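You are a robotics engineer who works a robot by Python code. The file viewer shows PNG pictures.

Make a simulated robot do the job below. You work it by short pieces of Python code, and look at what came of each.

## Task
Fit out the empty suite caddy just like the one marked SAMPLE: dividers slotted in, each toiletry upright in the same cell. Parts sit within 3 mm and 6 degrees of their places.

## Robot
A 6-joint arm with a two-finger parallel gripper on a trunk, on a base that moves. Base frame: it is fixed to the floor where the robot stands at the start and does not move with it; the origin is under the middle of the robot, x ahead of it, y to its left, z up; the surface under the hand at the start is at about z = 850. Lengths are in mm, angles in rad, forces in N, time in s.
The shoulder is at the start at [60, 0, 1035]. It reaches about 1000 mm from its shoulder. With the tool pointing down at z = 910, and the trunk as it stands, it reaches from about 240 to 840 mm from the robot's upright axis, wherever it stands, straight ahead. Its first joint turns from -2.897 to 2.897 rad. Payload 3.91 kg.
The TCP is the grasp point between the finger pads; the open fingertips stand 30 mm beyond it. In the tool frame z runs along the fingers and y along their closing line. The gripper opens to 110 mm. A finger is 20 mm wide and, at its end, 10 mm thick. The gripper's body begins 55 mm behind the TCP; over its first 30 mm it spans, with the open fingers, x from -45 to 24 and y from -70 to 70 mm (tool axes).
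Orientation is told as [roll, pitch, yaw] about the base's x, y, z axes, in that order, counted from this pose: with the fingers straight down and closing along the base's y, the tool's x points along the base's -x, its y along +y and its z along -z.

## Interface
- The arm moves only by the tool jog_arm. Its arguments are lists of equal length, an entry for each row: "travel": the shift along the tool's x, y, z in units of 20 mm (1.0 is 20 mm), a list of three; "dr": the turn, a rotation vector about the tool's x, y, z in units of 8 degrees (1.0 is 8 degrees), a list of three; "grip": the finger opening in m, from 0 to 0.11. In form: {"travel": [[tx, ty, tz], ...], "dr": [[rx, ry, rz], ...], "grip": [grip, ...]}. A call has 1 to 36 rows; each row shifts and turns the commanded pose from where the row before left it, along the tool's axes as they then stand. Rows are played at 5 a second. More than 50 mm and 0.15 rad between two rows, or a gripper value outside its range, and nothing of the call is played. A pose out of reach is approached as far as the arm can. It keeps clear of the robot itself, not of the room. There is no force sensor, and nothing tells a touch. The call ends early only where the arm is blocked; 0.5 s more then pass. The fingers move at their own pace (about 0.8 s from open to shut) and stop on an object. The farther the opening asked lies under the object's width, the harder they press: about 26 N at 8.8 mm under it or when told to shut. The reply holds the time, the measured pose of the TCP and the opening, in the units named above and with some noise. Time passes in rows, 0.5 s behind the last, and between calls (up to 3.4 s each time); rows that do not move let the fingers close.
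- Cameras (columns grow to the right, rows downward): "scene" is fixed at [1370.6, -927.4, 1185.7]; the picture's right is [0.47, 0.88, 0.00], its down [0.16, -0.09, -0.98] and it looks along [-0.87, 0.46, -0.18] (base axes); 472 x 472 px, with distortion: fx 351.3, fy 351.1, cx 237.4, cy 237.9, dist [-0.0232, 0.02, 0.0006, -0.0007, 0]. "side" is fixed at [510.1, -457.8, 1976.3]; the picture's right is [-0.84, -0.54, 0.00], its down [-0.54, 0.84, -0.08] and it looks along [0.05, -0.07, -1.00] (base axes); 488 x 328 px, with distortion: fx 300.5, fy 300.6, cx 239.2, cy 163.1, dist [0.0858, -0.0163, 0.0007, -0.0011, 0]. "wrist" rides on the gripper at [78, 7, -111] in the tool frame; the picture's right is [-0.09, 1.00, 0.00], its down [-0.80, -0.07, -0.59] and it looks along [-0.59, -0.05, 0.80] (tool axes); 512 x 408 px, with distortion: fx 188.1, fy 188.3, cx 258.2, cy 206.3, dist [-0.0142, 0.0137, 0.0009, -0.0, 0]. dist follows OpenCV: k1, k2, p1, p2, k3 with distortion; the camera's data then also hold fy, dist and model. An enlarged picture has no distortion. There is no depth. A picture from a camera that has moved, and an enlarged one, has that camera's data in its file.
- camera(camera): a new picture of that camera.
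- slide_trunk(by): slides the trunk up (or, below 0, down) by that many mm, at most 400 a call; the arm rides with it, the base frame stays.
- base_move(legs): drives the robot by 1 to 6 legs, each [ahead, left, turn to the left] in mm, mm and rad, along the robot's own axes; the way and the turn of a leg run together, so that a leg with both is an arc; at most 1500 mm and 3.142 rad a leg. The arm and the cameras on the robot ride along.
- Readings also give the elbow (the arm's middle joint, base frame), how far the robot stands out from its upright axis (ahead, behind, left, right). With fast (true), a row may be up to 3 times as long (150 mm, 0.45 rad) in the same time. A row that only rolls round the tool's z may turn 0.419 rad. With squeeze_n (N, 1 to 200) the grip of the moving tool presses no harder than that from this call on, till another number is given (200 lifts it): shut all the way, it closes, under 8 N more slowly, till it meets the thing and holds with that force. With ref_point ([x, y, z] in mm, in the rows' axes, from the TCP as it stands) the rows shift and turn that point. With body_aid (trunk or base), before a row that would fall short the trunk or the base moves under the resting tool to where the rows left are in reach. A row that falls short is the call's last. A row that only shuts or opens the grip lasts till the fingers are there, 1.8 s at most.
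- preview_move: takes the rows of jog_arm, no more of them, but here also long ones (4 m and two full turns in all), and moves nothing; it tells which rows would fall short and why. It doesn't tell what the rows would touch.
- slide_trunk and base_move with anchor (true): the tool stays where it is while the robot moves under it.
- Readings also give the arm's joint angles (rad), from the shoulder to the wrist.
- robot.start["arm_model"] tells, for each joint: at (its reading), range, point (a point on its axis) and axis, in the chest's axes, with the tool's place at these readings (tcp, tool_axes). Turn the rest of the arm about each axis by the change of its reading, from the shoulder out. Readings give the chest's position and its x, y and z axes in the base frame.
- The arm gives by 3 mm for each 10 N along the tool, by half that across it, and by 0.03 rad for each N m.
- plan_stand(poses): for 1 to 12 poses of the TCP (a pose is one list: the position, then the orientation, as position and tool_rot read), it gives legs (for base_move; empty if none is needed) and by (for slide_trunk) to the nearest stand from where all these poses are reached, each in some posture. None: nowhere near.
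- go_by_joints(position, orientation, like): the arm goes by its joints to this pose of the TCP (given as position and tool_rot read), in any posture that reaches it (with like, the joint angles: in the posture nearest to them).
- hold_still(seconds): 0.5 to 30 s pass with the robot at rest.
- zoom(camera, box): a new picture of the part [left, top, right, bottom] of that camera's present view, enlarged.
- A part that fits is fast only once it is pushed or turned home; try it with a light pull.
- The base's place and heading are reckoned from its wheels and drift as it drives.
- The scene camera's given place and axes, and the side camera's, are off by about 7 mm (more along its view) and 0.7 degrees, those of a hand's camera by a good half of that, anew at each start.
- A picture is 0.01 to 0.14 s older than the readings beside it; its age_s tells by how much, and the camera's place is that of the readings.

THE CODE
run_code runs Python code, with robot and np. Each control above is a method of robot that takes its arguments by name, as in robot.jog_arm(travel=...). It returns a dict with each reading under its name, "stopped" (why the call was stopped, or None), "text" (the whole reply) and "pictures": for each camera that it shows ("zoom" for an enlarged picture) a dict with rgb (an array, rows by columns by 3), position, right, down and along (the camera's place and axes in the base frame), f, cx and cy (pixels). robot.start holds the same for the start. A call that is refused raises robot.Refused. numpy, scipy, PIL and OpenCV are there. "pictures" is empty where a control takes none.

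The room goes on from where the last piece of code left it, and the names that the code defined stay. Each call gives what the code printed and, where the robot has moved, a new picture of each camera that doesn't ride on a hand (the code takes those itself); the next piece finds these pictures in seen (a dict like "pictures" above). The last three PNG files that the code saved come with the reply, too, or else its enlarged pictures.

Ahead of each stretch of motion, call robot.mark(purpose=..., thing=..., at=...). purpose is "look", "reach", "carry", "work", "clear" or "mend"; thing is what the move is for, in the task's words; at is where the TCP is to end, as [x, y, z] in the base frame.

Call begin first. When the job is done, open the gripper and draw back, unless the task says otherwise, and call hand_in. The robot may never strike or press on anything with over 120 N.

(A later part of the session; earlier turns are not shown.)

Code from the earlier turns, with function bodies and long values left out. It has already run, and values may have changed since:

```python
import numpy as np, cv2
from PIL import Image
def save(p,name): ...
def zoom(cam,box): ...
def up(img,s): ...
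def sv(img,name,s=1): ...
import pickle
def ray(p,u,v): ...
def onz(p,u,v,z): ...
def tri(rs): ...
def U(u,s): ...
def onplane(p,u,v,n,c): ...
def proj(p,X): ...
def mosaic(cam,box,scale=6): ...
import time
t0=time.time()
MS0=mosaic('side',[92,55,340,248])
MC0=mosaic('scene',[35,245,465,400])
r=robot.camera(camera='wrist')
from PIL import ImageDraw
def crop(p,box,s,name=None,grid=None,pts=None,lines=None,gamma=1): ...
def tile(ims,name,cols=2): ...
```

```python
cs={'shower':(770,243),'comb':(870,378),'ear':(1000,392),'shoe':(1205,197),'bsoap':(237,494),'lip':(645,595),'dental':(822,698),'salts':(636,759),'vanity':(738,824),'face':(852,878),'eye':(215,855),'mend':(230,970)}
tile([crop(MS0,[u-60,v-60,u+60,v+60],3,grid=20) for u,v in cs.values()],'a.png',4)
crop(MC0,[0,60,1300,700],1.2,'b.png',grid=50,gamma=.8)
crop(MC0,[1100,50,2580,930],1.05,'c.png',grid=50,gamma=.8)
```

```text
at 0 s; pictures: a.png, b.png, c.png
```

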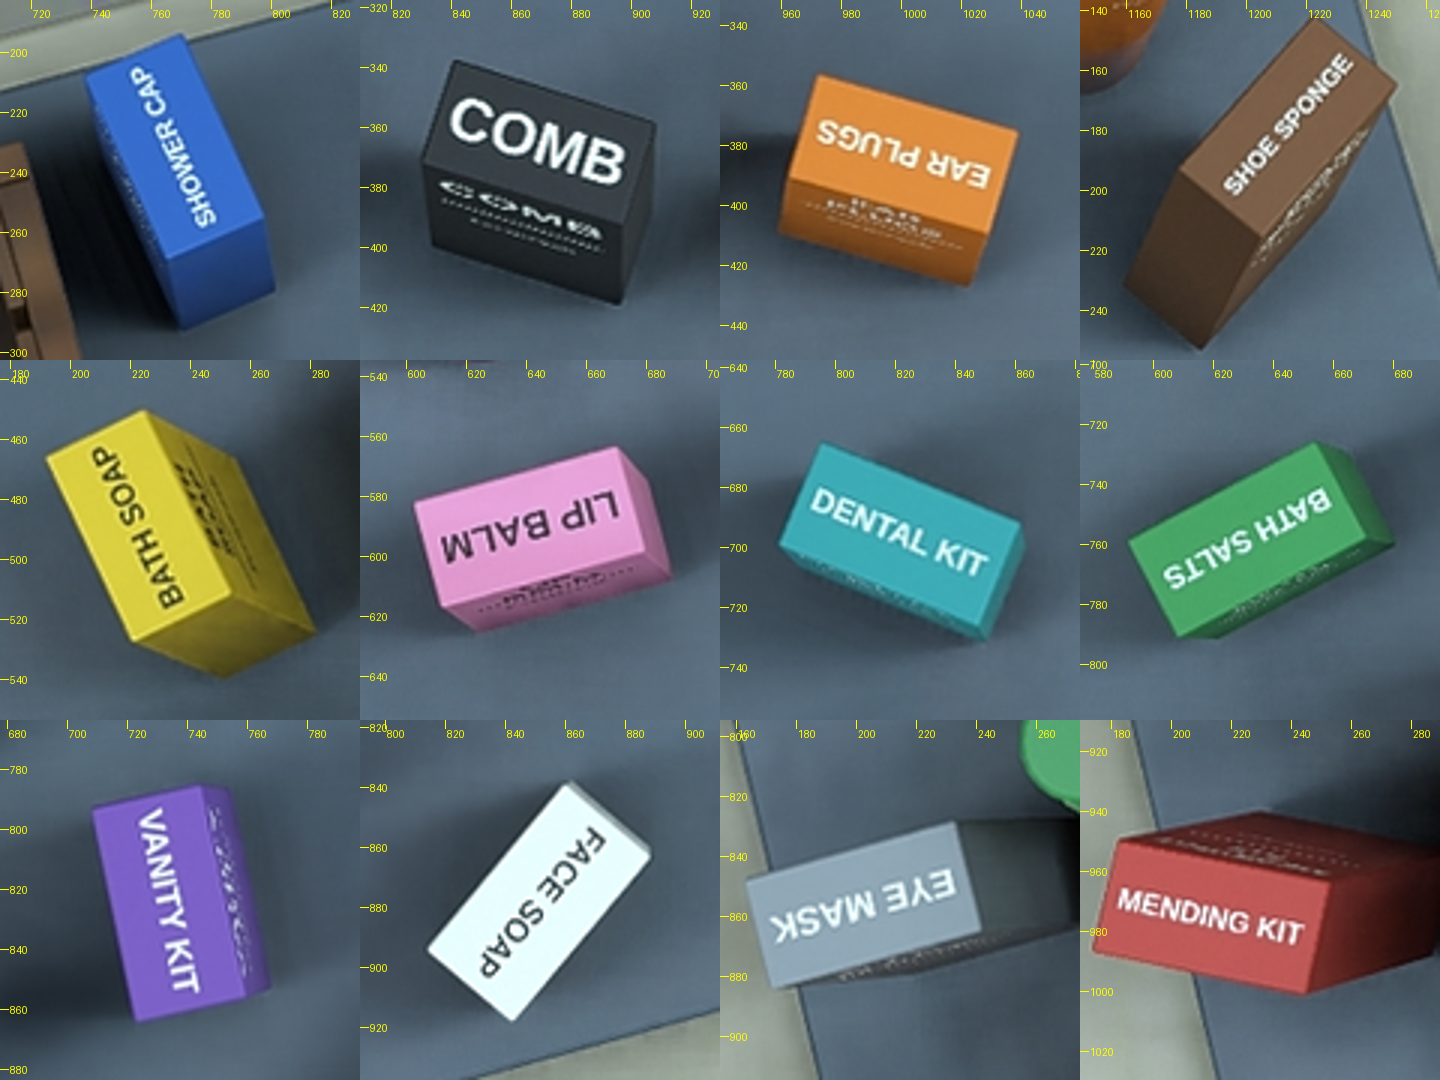

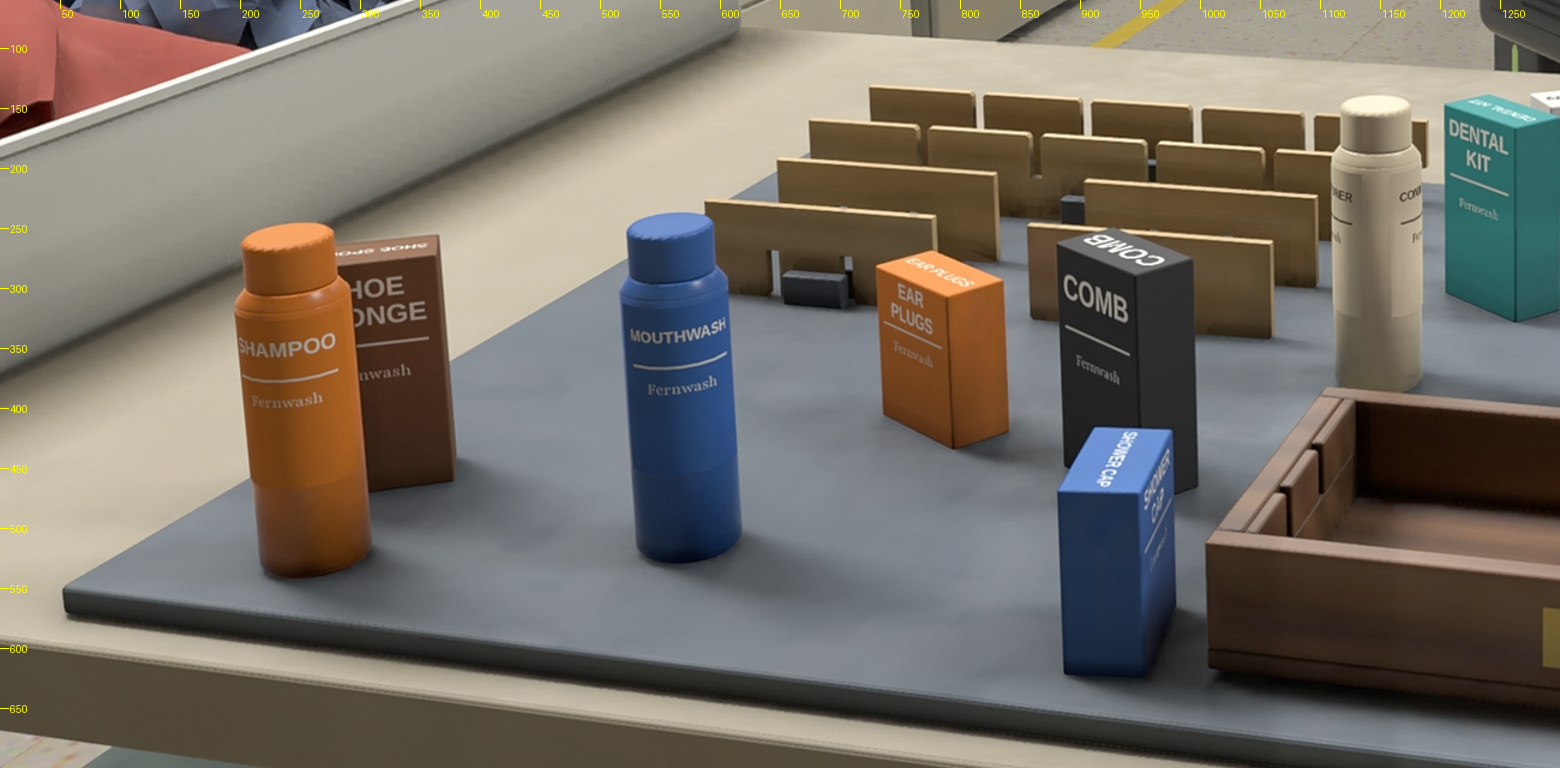

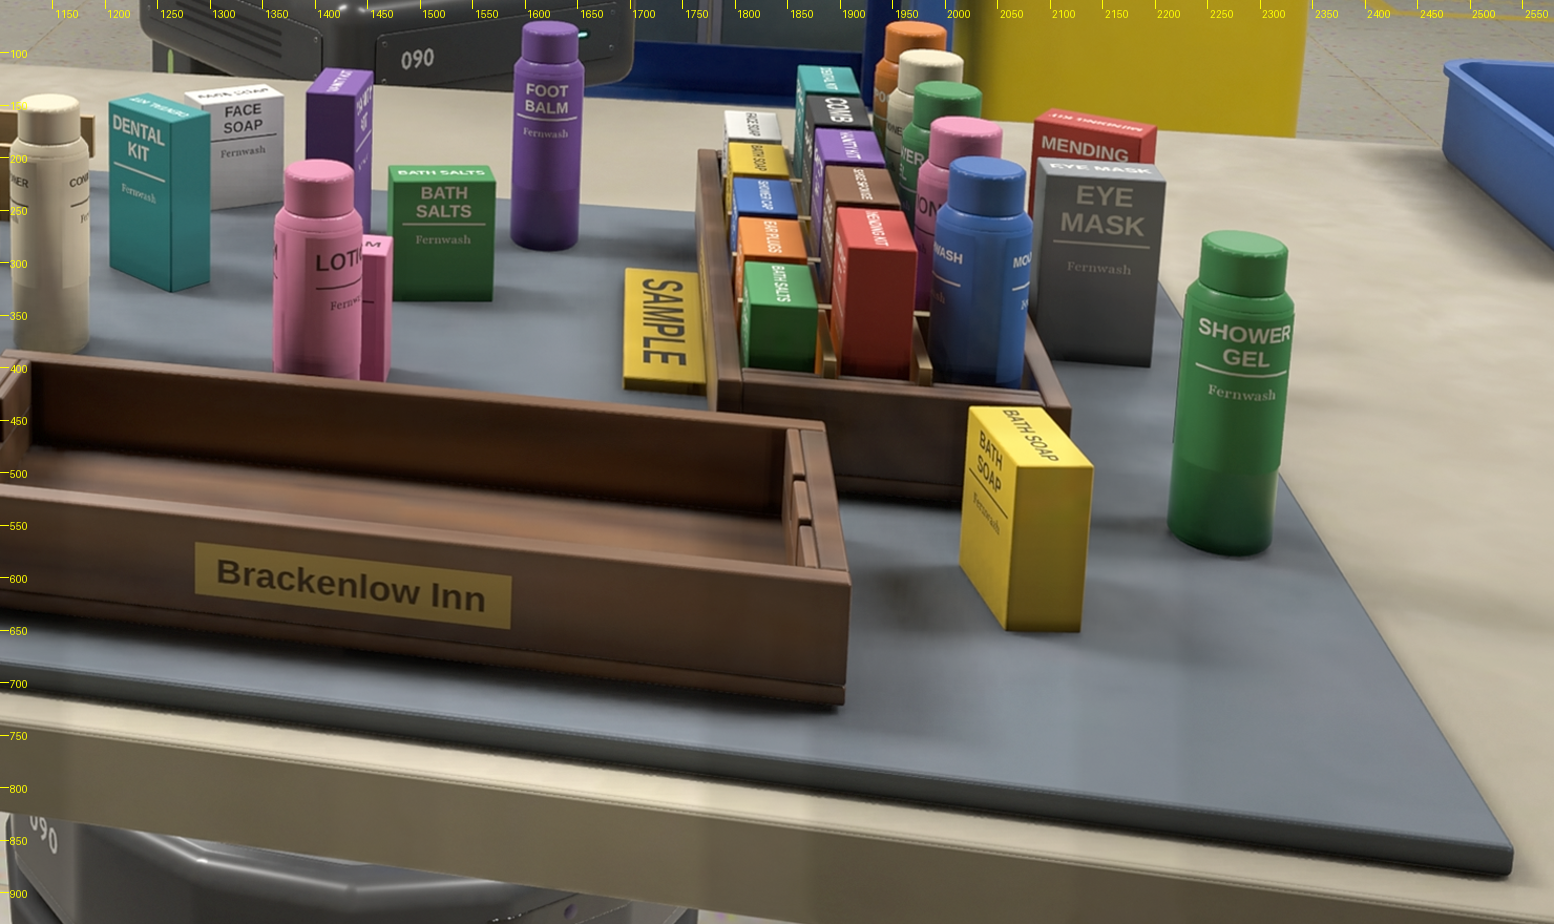

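```python
src=r'''
import numpy as np, cv2
from scipy.spatial.transform import Rotation as Rot
from scipy.ndimage import map_coordinates, gaussian_filter1d
def Rz(a): c,s=np.cos(a),np.sin(a); return np.array([[c,-s,0],[s,c,0],[0,0,1.]])
def RV(v): return cv2.Rodrigues(np.array(v,float))[0]
class Rec(dict):
    def __init__(s,d): super().__init__(d); s.used=set()
    def __getitem__(s,k): s.used.add(k); return super().__getitem__(k)
def cub(o,R,lo,hi,edges=None):
    lo=np.array(lo,float);hi=np.array(hi,float)
    return ('b',o+R@((lo+hi)/2),R*((hi-lo)/2),edges)
def cyl(o,R,r,z0,z1,edges=None):
    return ('c',o+R[:,2]*(z0+z1)/2,R*np.array([r,r,(z1-z0)/2]),edges)
# cuboid edge names: e.g. 'x++' runs along x at y=+1,z=+1 ; 'y-+' along y at x=-1,z=+1 ; 'z+-' at x=+1,y=-1
ALLE=[a+b+c for a in 'xyz' for b in '+-' for c in '+-']
def edge_ends(e):
    ax='xyz'.index(e[0]); o=[i for i in range(3) if i!=ax]
    a=np.zeros(3); a[o[0]]=1 if e[1]=='+' else -1; a[o[1]]=1 if e[2]=='+' else -1
    b=a.copy(); a[ax]=-1; b[ax]=1; return a,b
def project(v,pose,X):
    c=(X-pose[0])@pose[1]
    z=np.maximum(c[:,2],1e-3)
    return np.c_[v['f']*c[:,0]/z+v['cx'],v['f']*c[:,1]/z+v['cy']]
def hidden(prims,C,X,eps=0.6):
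    D=X-C; L=np.linalg.norm(D,axis=1); tmax=1-eps/L; out=np.zeros(len(X),bool)
    for ty,o,A,_ in prims:
        Ai=np.linalg.inv(A); c=Ai@(C-o); d=D@Ai.T; d[np.abs(d)<1e-12]=1e-12
        h=np.linalg.norm(A,axis=0); m=1-np.minimum(0.03/h,.5)
        if ty=='b':
            t1=(-m-c)/d; t2=(m-c)/d
            tn=np.minimum(t1,t2).max(1); tf=np.maximum(t1,t2).min(1)
        else:
            a=d[:,0]**2+d[:,1]**2; b=c[0]*d[:,0]+c[1]*d[:,1]; cc=c[0]**2+c[1]**2-m[0]**2
            disc=b*b-a*cc; s=np.sqrt(np.maximum(disc,0))
            t1=(-m[2]-c[2])/d[:,2]; t2=(m[2]-c[2])/d[:,2]
            tn=np.maximum((-b-s)/a,np.minimum(t1,t2)); tf=np.where(disc>0,np.minimum((-b+s)/a,np.maximum(t1,t2)),-1)
        out|=(tn<tf)&(tn<tmax)&(tf>0)
    return out
def samples(v,pose,prims,step=5,trim=2.5):
    I=[];Lc=[];T=[];E=[]
    for i,(ty,o,A,edges) in enumerate(prims):
        segs=[]
        if ty=='b':
            for e in (ALLE if edges is None else edges): segs.append((e,)+edge_ends(e))
        else:
            ed=['s','t','b'] if edges is None else edges
            c=np.linalg.solve(A,pose[0]-o); d=np.hypot(c[0],c[1]); a0=np.arctan2(c[1],c[0])
            if 's' in ed and d>1.05:
                for sg in (1,-1):
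                    a=a0+sg*np.arccos(1/d); segs.append(('s',np.array([np.cos(a),np.sin(a),-1]),np.array([np.cos(a),np.sin(a),1])))
            for nm,zz in (('t',1),('b',-1)):
                if nm in ed:
                    cz=(o-pose[0])@pose[1][:,2]
                    if cz<10: continue
                    n=int(np.clip(2*np.pi*np.linalg.norm(A[:,0])*v['f']/cz/step,8,120)); a=np.arange(n)*2*np.pi/n
                    I+=[i]*n; E+=[nm]*n; Lc.append(np.c_[np.cos(a),np.sin(a),np.full(n,zz)]); T.append(np.c_[-np.sin(a),np.cos(a),np.zeros(n)])
        for e,a,b in segs:
            X=o+np.array([a,b])@A.T
            if ((X-pose[0])@pose[1][:,2]).min()<10: continue
            uv=project(v,pose,X); l=np.linalg.norm(uv[1]-uv[0])
            if l<2*trim+0.5: continue
            n=int(np.clip((l-2*trim)/step+1,1,150))
            t=np.linspace(trim/l,1-trim/l,n) if n>1 else np.array([.5])
            I+=[i]*n; E+=[e]*n; Lc.append(a+(b-a)*t[:,None]); T.append(np.tile((b-a)/2,(n,1)))
    if not I: return None
    return np.array(I),np.vstack(Lc),np.vstack(T),np.array(E)
def pts(prims,I,L):
    O=np.array([p[1] for p in prims]); A=np.array([p[2] for p in prims])
    return O[I]+np.einsum('nij,nj->ni',A[I],L)
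def findedge(v,uv,t,R,thr=3.0):
    if 'fl' not in v: v['fl']=(255*(v['rgb']/255.)**v.get('gam',0.8)).astype(np.float32)
    n=np.c_[-t[:,1],t[:,0]]; s=np.arange(-R-3,R+3.01,0.25); prof=0
    for k in (-2,-1,0,1,2):
        q=(uv[:,None,:]+s[None,:,None]*n[:,None,:]+k*t[:,None,:]).astype(np.float32)
        prof=prof+cv2.remap(v['fl'],q[...,0],q[...,1],cv2.INTER_CUBIC)/5
    g=np.linalg.norm(gaussian_filter1d(prof,3.0,axis=1,order=1),axis=2)*4
    pk=(g[:,1:-1]>=g[:,:-2])&(g[:,1:-1]>g[:,2:])&(np.abs(s[1:-1])<=R)
    sc=np.where(pk,np.minimum(g[:,1:-1],40)*np.exp(-.5*(s[1:-1]/(R*.7))**2),0)
    j=sc.argmax(1)+1; r=np.arange(len(j))
    a,b,c=g[r,j-1],g[r,j],g[r,j+1]
    off=s[j]+0.25*0.5*(a-c)/np.minimum(a-2*b+c,-1e-6)
    ok=(sc.max(1)>0)&(b>thr)
    return uv+off[:,None]*n,n,ok,b
class World:
    def __init__(s): s.P={}; s.prior={}; s.obj={}; s.view={}; s.meas={}; s.pp=[]
    def par(s,k,val,sig=None): s.P[k]=float(val); s.prior[k]=(float(val),sig)
    def visible(s,vn,names=None,step=5):
        v=s.view[vn]; pose=v['pose'](s.P); allp=[p for o in v['objs'] for p in s.obj[o](s.P)]; H,W=v['rgb'].shape[:2]; out={}
        for o in (names or v['objs']):
            if o not in v['objs']: continue
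            pr=s.obj[o](s.P); sm=samples(v,pose,pr,step)
            if sm is None: continue
            I,L,T,E=sm; X=pts(pr,I,L); uv=project(v,pose,X)
            ok=(uv[:,0]>8)&(uv[:,0]<W-8)&(uv[:,1]>8)&(uv[:,1]<H-8)
            if not ok.any(): continue
            I,L,T,E,X,uv=I[ok],L[ok],T[ok],E[ok],X[ok],uv[ok]
            ok=~hidden(allp,pose[0],X)
            if 'mask' in v: ok&=v['mask'][uv[:,1].astype(int),uv[:,0].astype(int)]
            if not ok.any(): continue
            I,L,T,E,X,uv=I[ok],L[ok],T[ok],E[ok],X[ok],uv[ok]
            t=project(v,pose,pts(pr,I,L+T*1e-3))-uv; t/=np.linalg.norm(t,axis=1)[:,None]+1e-12
            out[o]=(I,L,E,uv,t)
        return out
    def measure(s,vn,R,names=None,step=5,thr=3.):
        v=s.view[vn]
        for o in (names or v['objs']): s.meas.pop((vn,o),None)
        for o,(I,L,E,uv,t) in s.visible(vn,names,step).items():
            m,n,ok,g=findedge(v,uv,t,R,thr)
            if ok.any():
                # points on one edge share their bias: weigh long edges down
                key=np.char.add(I.astype(str),E)[ok]; _,inv,cnt=np.unique(key,return_inverse=True,return_counts=True)
                w=np.sqrt(np.minimum(g[ok]/10,1)/(1+cnt[inv]/12))
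                s.meas[(vn,o)]=(I[ok],L[ok],m[ok],n[ok],w,E[ok])
    def res(s,key,P,pose=None,pr=None):
        vn,o=key; I,L,m,n,w,E=s.meas[key]; v=s.view[vn]
        uv=project(v,pose or v['pose'](P),pts(pr or s.obj[o](P),I,L))
        return ((uv-m)*n).sum(1)
    def solve(s,free,keys=None,c=1.0,it=4,sig=0.5,extra=None):
        free=list(free); idx={k:i for i,k in enumerate(free)}
        keys=[k for k in (keys if keys is not None else s.meas) if k in s.meas]
        def lin(fn):
            P=Rec(s.P); base=fn(P); d={}
            for k in P.used & set(free):
                Q=dict(s.P); Q[k]+=1e-5; d[k]=fn(Q)
            return base,d
        for _ in range(it):
            VV={vn:lin(s.view[vn]['pose']) for vn in {k[0] for k in keys}}; OO={o:lin(s.obj[o]) for o in {k[1] for k in keys}}
            H=np.zeros((len(free),)*2); g=np.zeros(len(free)); rr=[]
            for key in keys:
                (p0,dp),(o0,do)=VV[key[0]],OO[key[1]]; ks=list(set(dp)|set(do))
                if not ks: continue
                r=s.res(key,None,p0,o0); rr.append(r)
                J=np.array([(s.res(key,None,dp.get(k,p0),do.get(k,o0))-r)/1e-5 for k in ks]).T
                w=s.meas[key][4]**2/(1+(r/c)**2)/(sig*s.view[key[0]].get('sig',1))**2
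                ii=[idx[k] for k in ks]; H[np.ix_(ii,ii)]+=J.T@(J*w[:,None]); g[ii]+=J.T@(w*r)
            for fn in (extra or []):
                r,d=lin(fn); ks=list(d)
                if not ks: continue
                r=np.atleast_1d(r); J=np.array([(np.atleast_1d(d[k])-r)/1e-5 for k in ks]).T
                ii=[idx[k] for k in ks]; H[np.ix_(ii,ii)]+=J.T@J; g[ii]+=J.T@r
            for k,i in idx.items():
                mu,sg=s.prior[k]
                if sg: H[i,i]+=1/sg**2; g[i]+=(s.P[k]-mu)/sg**2
                else: H[i,i]+=1e-3
            dx=-np.linalg.solve(H,g)
            for k,i in idx.items(): s.P[k]+=dx[i]
        s.sd=dict(zip(free,np.sqrt(np.diag(np.linalg.inv(H)))))
        return (np.median(np.abs(np.concatenate(rr))),sum(map(len,rr))) if rr else None
    def addpts(s,vn,o,I,L,uv):
        I=np.repeat(I,2); L=np.repeat(np.array(L,float),2,0); m=np.repeat(np.array(uv,float),2,0); n=np.tile(np.eye(2),(len(I)//2,1))
        s.meas[(vn,o)]=(I,L,m,n,np.ones(len(I)),np.array(['p']*len(I)))
'''
open('fit.py','w').write(src); exec(src)
TH0=np.radians(-41.7); RT=Rz(TH0)   # world(table) -> base
Wd=World(); P=Wd.P
def campose_fn(name,p):
    pos=RT.T@np.array(p['position'],float); R=RT.T@np.array([p['right'],p['down'],p['along']],float).T
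    u,_,vt=np.linalg.svd(R); R=u@vt
    for a in 'xyz': Wd.par(name+'.'+a,0,6); Wd.par(name+'.r'+a,0,0.009)
    return lambda P:(pos+np.array([P[name+'.'+a] for a in 'xyz']),RV([P[name+'.r'+a] for a in 'xyz'])@R)
POSE={'side':campose_fn('side',MS0),'scene':campose_fn('scene',MC0)}
def addview(vn,p,pose,objs,**k):
    Wd.view[vn]=dict(rgb=p['rgb'],f=p['f'],cx=p['cx'],cy=p['cy'],pose=pose,objs=list(objs),**k)
def back(vn,u,v,z):
    V=Wd.view[vn]; o,R=V['pose'](Wd.P); d=R@np.array([(u-V['cx'])/V['f'],(v-V['cy'])/V['f'],1]); return o+d*(z-o[2])/d[2]
addview('S0',MS0,POSE['side'],[]); addview('C0',MC0,POSE['scene'],[])
Wd.par('zm',856,6)
for k,v in dict(sL=40,sW=21,sH=56,tL=41,tW=21,tH=70).items(): Wd.par(k,v,5)
tops={'shower':[(167,258),(85,76),(183,33),(263,215)],'comb':[(455,60),(657,122),(624,224),(422,162)],'ear':[(990,232),(789,177),(818,74),(1018,131)],'shoe':[(1181,168),(1316,16),(1397,86),(1261,237)],
'bsoap':[(133,641),(46,458),(144,409),(231,594)],'lip':[(645,551),(442,604),(414,502),(617,446)],'dental':[(822,443),(1021,523),(979,625),(779,545)],'salts':[(1366,538),(1178,636),(1128,541),(1315,441)],
'vanity':[(200,785),(245,997),(136,1022),(92,808)],'face':[(650,857),(512,1021),(428,950),(566,786)],'eye':[(981,930),(773,989),(746,881),(953,823)],'mend':[(1117,840),(1331,882),(1307,993),(1093,950)]}
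KIND={k:('s' if k in('shower','ear','bsoap','lip','salts','face') else 't') for k in tops}
def boxfn(n,kd):
    return lambda P:[cub(np.array([P[n+'.x'],P[n+'.y'],P['zm']]),Rz(P[n+'.a']),[-P[kd+'L']/2,-P[kd+'W']/2,0],[P[kd+'L']/2,P[kd+'W']/2,P[kd+'H']])]
TOPL=[(-1,1,1),(1,1,1),(1,-1,1),(-1,-1,1)]
for i,(n,c) in enumerate(tops.items()):
    uv=np.array([(U(a-360*(i%4),3)+cs[n][0]-60,U(b-360*(i//4),3)+cs[n][1]-60) for a,b in c])
    X=np.array([back('S0',*q,856+P[KIND[n]+'H']) for q in uv]); d=X[1]+X[2]-X[0]-X[3]
    Wd.par(n+'.x',X[:,0].mean()); Wd.par(n+'.y',X[:,1].mean()); Wd.par(n+'.a',np.arctan2(d[1],d[0]))
    Wd.obj[n]=boxfn(n,KIND[n]); Wd.addpts('S0',n,[0]*4,TOPL,uv)
    print(n,X.mean(0),np.degrees(P[n+'.a']).round(1),np.linalg.norm(d)/2,np.linalg.norm(X[0]+X[1]-X[2]-X[3])/2)
    V=Wd.view['C0']; pr=Wd.obj[n](P); L=np.array(TOPL+[(a,b,-1) for a,b,_ in TOPL],float); q=project(V,V['pose'](P),pts(pr,np.zeros(8,int),L))
    print('   b',((q-[0,60])*1.2).round().tolist() if q[0,0]<1200 else '', ' c',((q-[1100,50])*1.05).round().tolist() if q[0,0]>=1200 else '')
```

```text
shower [1034.05  -26.25  912.  ] 8.4 40.98086718612095 21.406188171040608
   b [[1159.0, 405.0], [1127.0, 464.0], [1049.0, 461.0], [1085.0, 402.0], [1163.0, 592.0], [1132.0, 661.0], [1055.0, 657.0], [1090.0, 589.0]]  c 
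comb [935.1  -62.86 926.  ] -122.7 41.7937512832438 21.49052578490452
   b [[1123.0, 279.0], [1045.0, 247.0], [1100.0, 233.0], [1178.0, 264.0], [1128.0, 497.0], [1051.0, 457.0], [1105.0, 439.0], [1183.0, 477.0]]  c 
ear [ 907.   -136.77  912.  ] 58.7 41.609301203537726 21.52058022182823
   b [[925.0, 230.0], [994.0, 258.0], [940.0, 273.0], [871.0, 245.0], [932.0, 387.0], [1000.0, 420.0], [946.0, 438.0], [879.0, 404.0]]  c 
shoe [ 989.42 -291.5   926.  ] -57.0 41.392782808117374 21.260660615358468
   b [[426.0, 257.0], [282.0, 272.0], [288.0, 251.0], [429.0, 237.0], [443.0, 470.0], [301.0, 488.0], [307.0, 461.0], [445.0, 444.0]]  c 
bsoap [968.51 328.32 912.  ] 11.1 41.34861352844307 21.490760548097334
   b   c [[1011.0, 389.0], [1059.0, 444.0], [985.0, 443.0], [942.0, 388.0], [997.0, 557.0], [1044.0, 621.0], [972.0, 619.0], [930.0, 556.0]]
lip [843.46 103.09 912.  ] 89.8 41.516815304230434 21.414815659404518
   b   c [[271.0, 213.0], [375.0, 221.0], [367.0, 239.0], [262.0, 230.0], [269.0, 351.0], [372.0, 360.0], [364.0, 381.0], [260.0, 371.0]]
dental [753.38  15.98 926.  ] -127.3 41.840789580980505 21.48744635895758
   b   c [[160.0, 126.0], [98.0, 105.0], [136.0, 97.0], [198.0, 117.0], [159.0, 287.0], [99.0, 261.0], [136.0, 251.0], [197.0, 276.0]]
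salts [748.42 134.17 912.  ] 102.5 41.43919581214682 21.386957785047937
   b   c [[376.0, 151.0], [472.0, 152.0], [479.0, 167.0], [381.0, 166.0], [374.0, 278.0], [468.0, 279.0], [475.0, 296.0], [378.0, 296.0]]
vanity [694.69  84.85 926.  ] 176.8 41.92872639920512 21.441165351012618
   b   c [[296.0, 96.0], [315.0, 73.0], [361.0, 76.0], [343.0, 100.0], [293.0, 249.0], [313.0, 220.0], [358.0, 225.0], [340.0, 254.0]]
face [645.97  27.75 912.  ] 124.4 41.668529914509385 21.439189971022838
   b   c [[175.0, 79.0], [253.0, 71.0], [271.0, 82.0], [192.0, 90.0], [175.0, 193.0], [251.0, 184.0], [269.0, 196.0], [192.0, 206.0]]
eye [758.62 386.18 926.  ] 90.4 41.246698388129175 21.463422725396768
   b   c [[1022.0, 166.0], [1135.0, 173.0], [1146.0, 190.0], [1031.0, 182.0], [1009.0, 336.0], [1120.0, 345.0], [1131.0, 365.0], [1017.0, 355.0]]
mend [690.95 395.9  926.  ] -116.4 42.10535599482285 21.33531114908587
   b   c [[1123.0, 146.0], [1019.0, 127.0], [1036.0, 116.0], [1139.0, 134.0], [1109.0, 311.0], [1007.0, 288.0], [1024.0, 274.0], [1125.0, 296.0]]
at 0 s; pictures: none, as the robot has not moved
```

```python
CL={'TL':(-1,1),'TR':(1,1),'BR':(1,-1),'BL':(-1,-1)}
def L_(k): return CL[k[:2]]+((-1,) if k.endswith('b') else (1,))
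pb={'shower':dict(TL=(1172,430),TR=(1139,493),BR=(1058,491),BL=(1094,427),TRb=(1143,676),BRb=(1064,673)),
'comb':dict(TL=(1141,274),TR=(1057,242),BR=(1112,228),BL=(1194,259),BLb=(1198,487)),
'ear':dict(TL=(936,251),TR=(1003,279),BR=(949,296),BL=(877,266),TRb=(1009,432),BRb=(954,447),BLb=(884,414)),
'shoe':dict(BL=(438,235),TLb=(454,481))}
pc={'bsoap':dict(TL=(1041,407),TR=(1093,465),BR=(1017,464),BL=(970,406),TRb=(1081,631),BRb=(1006,630),BLb=(960,568)),
'dental':dict(TL=(172,124),TR=(109,101),BR=(147,93),BL=(210,113),TLb=(171,292),TRb=(110,267),BLb=(209,282)),
'salts':dict(TL=(394,165),TR=(490,166),BR=(496,181),BRb=(493,300)),
'vanity':dict(TL=(306,93),TR=(325,68),BR=(373,70)),'face':dict(TL=(184,91),TR=(264,83),BR=(283,95),BRb=(283,202)),
'eye':dict(TL=(1038,157),TR=(1154,164),BR=(1165,181),BRb=(1151,367)),'mend':dict(TR=(1033,119),BR=(1051,109),BL=(1157,125))}
for dd,s,o in((pb,1.2,(0,60)),(pc,1.05,(1100,50))):
    for n,c in dd.items(): Wd.addpts('C0',n,[0]*len(c),[L_(k) for k in c],[(U(a,s)+o[0],U(b,s)+o[1]) for a,b in c.values()])
CAMP=[c+'.'+a for c in('side','scene') for a in('x','y','z','rx','ry','rz')]
BOXP=[n+'.'+a for n in tops for a in 'xya']; DIM=['zm','sL','sW','sH','tL','tW','tH']
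print(Wd.solve(CAMP+BOXP+DIM,c=30,it=5),Wd.solve(CAMP+BOXP+DIM,c=2,it=5))
def show(ks): print('  '.join('%s=%.4f'%(k,P[k]) if abs(P[k])<.2 else '%s=%.2f'%(k,P[k]) for k in ks))
show(CAMP);show(DIM)
def tri2(a,b):
    rs=[]
    for vn,(u,v) in (a,b):
        V=Wd.view[vn]; o,R=V['pose'](P); d=R@np.array([(u-V['cx'])/V['f'],(v-V['cy'])/V['f'],1]); rs.append((o,d/np.linalg.norm(d)))
    X,e=tri(rs); return X,round(e[0],2)
b_=lambda a,b:(U(a,1.2),U(b,1.2)+60); c_=lambda a,b:(U(a,1.05)+1100,U(b,1.05)+50)
for n,s,c in [('orange',(1167,86),b_(288,236)),('blue',(1016,184),b_(670,225)),('cream',(822,536),b_(1376,106)),('pink',(600,484),c_(319,171)),('purple',(587,905),c_(550,29)),('green',(103,601),c_(1245,244)),
 ('cadFL',(289.5,345.5),(1910.5,607)),('cadFR',(717,229.5),(1004.5,512)),('cadNR',(762.5,399),(1105,382)),('cadNL',(333,516),(1885,450)),('matFL',(63,388),c_(1513,848)),('matFR',(1220,77),b_(64,588)),
 ('d1',(1268,484),(587,227)),('d1b',(1121,522),(779,239)),('L1',(1345,651),(674,159)),('L2',(1371,740),(724,132)),('sFl',(394,547),(1782,410)),('sBl',(219,597),(2120,437))]:
    print(n,*tri2(('S0',s),('C0',c)))
```

```text
(np.float64(0.385283235847794), 200) (np.float64(0.2711079497237563), 200)
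side.x=0.65  side.y=1.69  side.z=1.26  side.rx=-0.0001  side.ry=-0.0038  side.rz=0.0017  scene.x=-0.65  scene.y=-1.69  scene.z=-1.99  scene.rx=-0.0048  scene.ry=0.0020  scene.rz=0.0016
zm=856.73  sL=41.44  sW=21.46  sH=51.74  tL=41.68  tW=21.23  tH=73.75
orange [1047.87 -271.25  954.6 ] 0.16
blue [1014.42 -170.    954.68] 0.09
cream [844.42  -6.53 954.22] 0.32
pink [907.32 108.33 954.1 ] 0.03
purple [677.11 175.4  953.78] 0.16
green [917.06 399.84 953.66] 0.45
cadFL [1053.69  276.5   893.94] 0.13
cadFR [1054.76    5.48  894.14] 0.07
cadNR [944.88   5.65 894.44] 0.15
cadNL [943.98 276.13 894.67] 0.23
matFL [1078.24  431.76  855.04] 0.3
matFR [1079.31 -331.46  855.4 ] 0.41
d1 [ 813.62 -278.42  891.84] 0.84
d1b [ 814.21 -184.51  893.37] 0.06
L1 [ 703.12 -293.97  892.37] 0.44
L2 [ 647.55 -294.04  891.82] 0.64
sFl [915.79 244.23 894.53] 0.54
sBl [914.15 354.25 894.5 ] 0.01
at 0 s; pictures: none, as the robot has not moved
```

```python
def fl(a,b,l,t,s): return (U(a,s)+l,U(b,s)+t)
for nm,(a,b) in dict(innerFL=(188,139),linFL=(152,146),g1a=(246,372),g1b=(260,420),g2a=(318,656),g2b=(329,701),innerNL=(408,1015)).items(): print(nm,back('S0',*fl(a,b,280,330,6),894.3))
for nm,(a,b) in dict(innerFR=(734,151),linFR=(769,143),g1a=(797,385),g1b=(811,430),g2a=(872,665),g2b=(887,714),innerNR=(967,1021)).items(): print(nm,back('S0',*fl(a-600,b,680,222,6),894.3))
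for nm,uv in dict(s1a=(1268,484),s1b=(1121,522),s2a=(1294,570),s2b=(1145,610),s3a=(1062,540),s3b=(914,580),s4a=(1087,627),s4b=(938,667),L1a=(1345,651),L1b=(939,763),L2a=(1371,740),L2b=(964,852),sl1=(1022,739),sl2=(1101,717),sl3=(1182,695),sl4=(1262,673)).items(): print(nm,back('S0',*uv,892.5))
def backX(vn,u,v,X):
    V=Wd.view[vn]; o,R=V['pose'](Wd.P); d=R@np.array([(u-V['cx'])/V['f'],(v-V['cy'])/V['f'],1]); return o+d*(X-o[0])/d[0]
for nm,(a,b) in dict(tl=(45,307),tr=(538,342),s1l=(179,412),s1r=(206,413),s2l=(337,424),s2r=(365,426),bot=(182,511),holdtl=(215,473),holdbr=(342,538)).items(): print(nm,backX('C0',*fl(a,b,570,110,2.6),815.8 if 'hold' not in nm else 825))
for nm,(a,b) in dict(tl=(271,132),s1=(750,253),s1r=(776,255),bot=(750,343)).items(): print(nm,backX('C0',*fl(a,b,570,110,2.6),705))
tile([crop(MC0,[1100,120,1240,260],5,grid=20,gamma=.7),crop(MC0,[580,200,800,330],4,grid=20,gamma=.7)],'a.png')
crop(MS0,[900,460,1390,870],3,'b.png',grid=20)
```

```text
innerFL [1045.72  264.96  894.3 ]
linFL [1045.98  268.68  894.3 ]
g1a [1020.67  265.    894.3 ]
g1b [1015.47  264.8   894.3 ]
g2a [990.24 264.92 894.3 ]
g2b [985.45 264.94 894.3 ]
innerNL [952.01 264.91 894.3 ]
innerFR [1046.67   17.15  894.3 ]
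linFR [1046.53   13.47  894.3 ]
g1a [1021.26   17.19  894.3 ]
g1b [1016.33   17.02  894.3 ]
g2a [991.    17.29 894.3 ]
g2b [985.66  17.12 894.3 ]
innerNR [952.73  17.44 894.3 ]
s1a [ 813.16 -277.46  892.5 ]
s1b [ 814.33 -184.72  892.5 ]
s2a [ 758.36 -277.78  892.5 ]
s2b [ 758.78 -183.92  892.5 ]
s3a [ 813.18 -147.13  892.5 ]
s3b [813.34 -53.95 892.5 ]
s4a [ 758.11 -147.25  892.5 ]
s4b [758.52 -53.88 892.5 ]
L1a [ 702.94 -293.52  892.5 ]
L1b [702.62 -39.04 892.5 ]
L2a [ 647.32 -293.25  892.5 ]
L2b [647.44 -39.29 892.5 ]
sl1 [703.32 -91.03 892.5 ]
sl2 [ 703.5  -140.48  892.5 ]
sl3 [ 703.37 -191.19  892.5 ]
sl4 [ 703.4  -241.43  892.5 ]
tl [ 815.8  -278.07  892.34]
tr [ 815.8  -184.86  892.81]
s1l [ 815.8  -253.33  875.11]
s1r [ 815.8  -248.15  875.32]
s2l [ 815.8  -223.26  875.25]
s2r [ 815.8  -217.98  875.29]
bot [ 815.8  -253.81  857.02]
holdtl [ 825.   -241.86  868.07]
holdbr [ 825.   -218.48  858.26]
tl [ 705.   -293.51  892.24]
s1 [ 705.   -194.24  874.66]
s1r [ 705.   -188.92  874.63]
bot [ 705.   -194.9   856.72]
at 0 s; pictures: a.png, b.png
```

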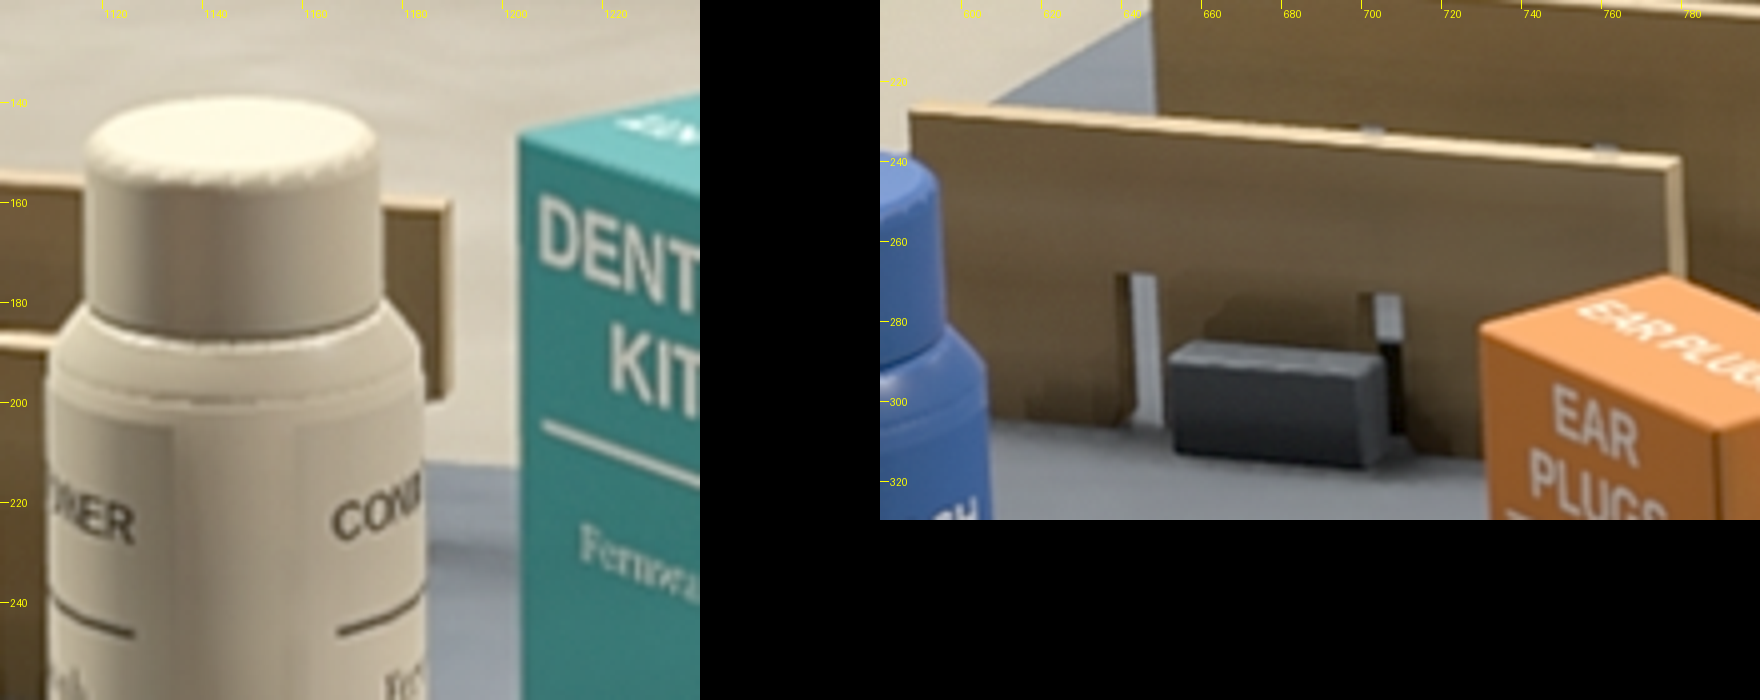

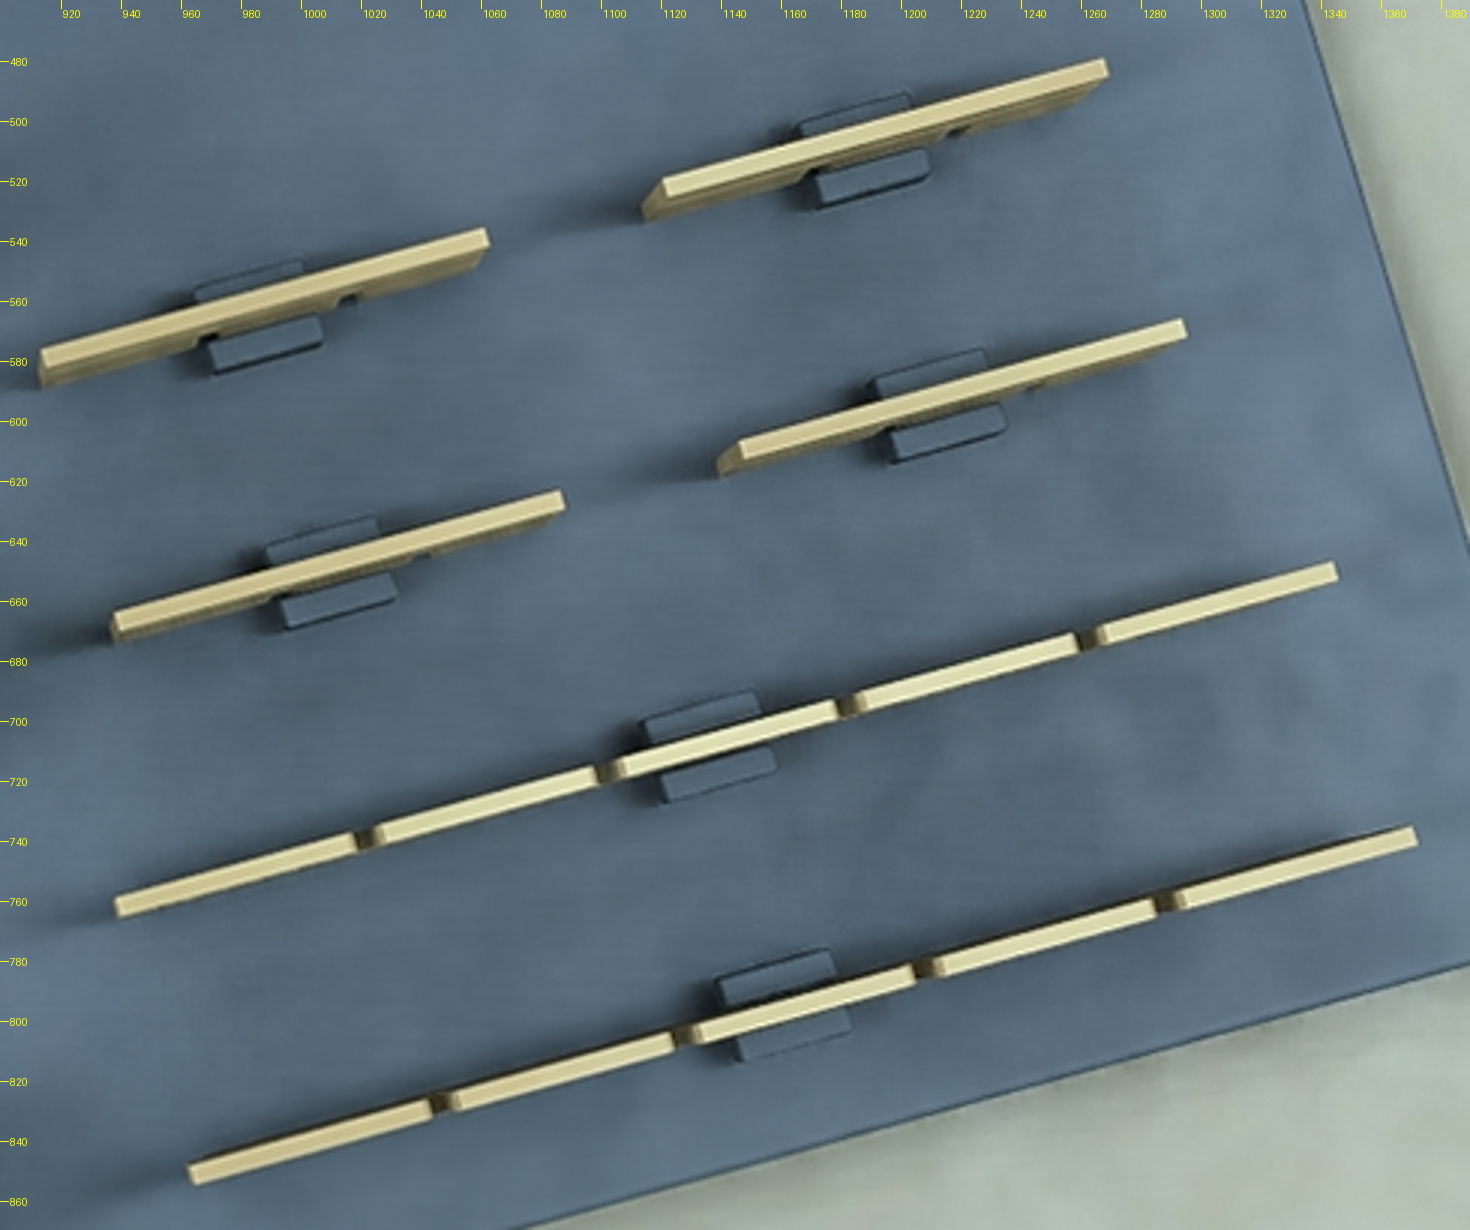

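```python
for k,v in dict(cL=271,cW=110,cH=37.7,wall=8,lin=3.8,g1=-19.1,g2=11.2,gw=5.1,dT=4,dH=36,lL=254.3,lB=246.8,pit=50.2,slw=5.2,hL=93.2,h1=-19.2,h2=10.9,bR=15,bH=97.5,cR=11.7,bS=77,mT=6.5).items(): Wd.par(k,v,1.0)
def caddy_prims(P,o,R):
    L,W,H,w,li=P['cL']/2,P['cW']/2,P['cH'],P['wall'],P['lin']; g=P['gw']/2
    pr=[cub(o,R,[-L,-W,0],[L,-W+w,H],['x-+','x++','z+-','z--','y++','y-+']),cub(o,R,[-L,W-w,0],[L,W,H],['x-+','x++','z++','z-+','y++','y-+']),
        cub(o,R,[-L,-W+w,0],[-L+w,W-w,H],['y-+','y++']),cub(o,R,[L-w,-W+w,0],[L,W-w,H],['y++','y-+']),cub(o,R,[-L,-W,0],[L,W,6],['x--','x+-','y--','y+-'])]
    ys=[(-W+w,P['g1']-g),(P['g1']+g,P['g2']-g),(P['g2']+g,W-w)]
    for s in (-1,1):
        xa,xb=sorted([s*(L-w),s*(L-w-li)]); e='-' if s>0 else '+'
        pr.append(cub(o,R,[xa,-W+w,6],[xb,W-w,24],[]))
        for j,(a,b) in enumerate(ys):
            pr.append(cub(o,R,[xa,a,24],[xb,b,H],['y'+e+'+']+(['x++','z'+e+'+'] if j<2 else [])+(['x-+','z'+e+'-'] if j>0 else [])))
    return pr
def frame(P,n,z=None): return np.array([P[n+'.x'],P[n+'.y'],P['zm'] if z is None else z]),Rz(P[n+'.a'])
def place(n,x,y,a,fn):
    Wd.par(n+'.x',x);Wd.par(n+'.y',y);Wd.par(n+'.a',a); Wd.obj[n]=lambda P:fn(P,*frame(P,n))
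def long_prims(P,o,R):
    t=P['dT']/2;H=P['dH'];g=P['slw']/2;p=P['pit']
    pr=[cub(o,R,[-P['lB']/2,-t,0],[P['lB']/2,t,H/2],['x--','x+-','z++','z+-','z-+','z--'])]
    xs=[-P['lL']/2]+[k*p+s*g for k in(-1.5,-.5,.5,1.5) for s in(-1,1)]+[P['lL']/2]
    for j in range(5): pr.append(cub(o,R,[xs[2*j],-t,H/2],[xs[2*j+1],t,H],['x-+','x++','z++','z+-','z-+','z--']+(['y-+'] if j==0 else ['y++'] if j==4 else [])))
    return pr
def short_prims(P,o,R):   # local -x end goes to the caddy's front
    t=P['dT']/2;H=P['dH'];g=P['slw']/2;L=P['hL']/2
    pr=[cub(o,R,[-L,-t,H/2],[L,t,H],['x-+','x++','y-+','y++','z++','z+-','z-+','z--'])]
    for a,b in [(-L,P['h1']-g),(P['h1']+g,P['h2']-g),(P['h2']+g,L)]: pr.append(cub(o,R,[a,-t,0],[b,t,H/2],['x--','x+-','z++','z+-','z-+','z--']))
    return pr
def bottle_prims(P,o,R):
    return [cyl(o,R,P['bR'],1,P['bS'],['s']),cyl(o,R,P['cR'],P['bH']-15.5,P['bH'],['s','t']),cyl(o,R,P['bR']-1.7,P['bS'],P['bH']-16.5,[])]
def box_prims(kd): return lambda P,o,R:[cub(o,R,[-P[kd+'L']/2,-P[kd+'W']/2,0],[P[kd+'L']/2,P[kd+'W']/2,P[kd+'H']])]
h=np.pi/2
place('cad',999.3,141,h+.0035,caddy_prims); place('sam',779.7,298.3,0.01,caddy_prims)
DIV={'L1':(702.9,-166.3),'L2':(647.4,-166.3),'s1':(813.7,-231.1),'s2':(758.6,-230.9),'s3':(813.3,-100.5),'s4':(758.3,-100.6)}
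for n,(x,y) in DIV.items(): place(n,x,y,h,long_prims if n[0]=='L' else short_prims)
Wd.obj['hold']=lambda P:[cub(np.array([x+s*6.3,y,P['zm']]),np.eye(3),[-3.5,-12,0],[3.5,12,11.5],[]) for x,y in DIV.values() for s in(-1,1)]
BOT={'orange':(1047.9,-271.2),'blue':(1014.4,-170),'cream':(844.4,-6.5),'pink':(907.3,108.3),'purple':(677.1,175.4),'green':(917.1,399.8)}
for n,(x,y) in BOT.items(): place(n,x,y,0,bottle_prims)
Wd.par('mL',763,5);Wd.par('mW',460,10)
print(back('S0',234,1102,856),back('S0',1427,769,856))
place('mat',850,50,h,lambda P,o,R:[cub(o,R,[-P['mL']/2,-P['mW']/2,-P['mT']],[P['mL']/2,P['mW']/2,0],['x-+','x++','y-+','y++'])])
# sample contents: (name, column 0..4 from the label's left, row 0 front..2 back)
LAY={'face':(0,0),'bsoap':(1,0),'shower':(2,0),'ear':(3,0),'salts':(4,0),'dental':(0,1),'comb':(1,1),'vanity':(2,1),'shoe':(3,1),'mend':(4,1),'orange':(0,2),'cream':(1,2),'green':(2,2),'pink':(3,2),'blue':(4,2)}
def cellxy(P,n):
    c,r=LAY[n]; iw=P['cW']/2-P['wall']; t=P['dT']/2
    return np.array([(c-2)*P['pit'],[(-iw+P['g1']-t)/2,(P['g1']+P['g2'])/2,(P['g2']+t+iw)/2][r]])
def item_prims(n): return bottle_prims if n in BOT else box_prims(KIND[n])
Wd.par('fz',6,.5)
def incaddy(cad,n,key):
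    for a in 'xy': Wd.par(key+'.'+a,0,3)
    Wd.par(key+'.a',0,.05)
    def fn(P):
        o,R=frame(P,cad); c=cellxy(P,n)+[P[key+'.x'],P[key+'.y']]
        return item_prims(n)(P,o+R@np.r_[c,P['fz']],R@Rz(P[key+'.a']))
    Wd.obj[key]=fn
for n in LAY: incaddy('sam',n,'S'+n)
def samdiv(P):
    o,R=frame(P,'sam'); pr=[]
    for g in('g1','g2'): pr+=long_prims(P,o+R@[0,P[g],P['fz']],R)
    for k in(-1.5,-.5,.5,1.5): pr+=short_prims(P,o+R@[k*P['pit'],0,P['fz']],R@Rz(h))
    return pr
Wd.obj['samdiv']=samdiv
Wd.obj['sign']=lambda P:[cub(np.array([780,222,P['zm']]),np.eye(3),[-62,-17,0],[62,17,5],[])]
STATE=list(tops)+list(BOT)+list(DIV)+['cad','sam','samdiv','hold','mat','sign']+['S'+n for n in LAY]
Wd.view['S0']['objs']=list(STATE); Wd.view['C0']['objs']=list(STATE)
def overlay(vn,box=None,s=1,name=None,names=None,gamma=.8,meas=False,step=5):
    V=Wd.view[vn]; H,W=V['rgb'].shape[:2]; box=[int(b) for b in (box or [0,0,W,H])]
    im=crop(V,box,s,gamma=gamma); d=ImageDraw.Draw(im); f=lambda q:((q[0]-box[0]+.5)*s-.5,(q[1]-box[1]+.5)*s-.5)
    for o,(I,L,E,uv,t) in Wd.visible(vn,names,step).items():
        for q,tt in zip(uv,t): d.line([f(q-tt*.6),f(q+tt*.6)],fill=(0,255,0))
    if name: im.save(name)
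    return im
overlay('S0',name='a.png'); overlay('C0',[0,50,1400,750],1.1,'b.png'); overlay('C0',[1200,50,2580,930],1.1,'c.png')
```

```text
[617.62 430.4  856.  ] [ 619.61 -331.44  856.  ]
at 0 s; pictures: a.png, b.png, c.png
```

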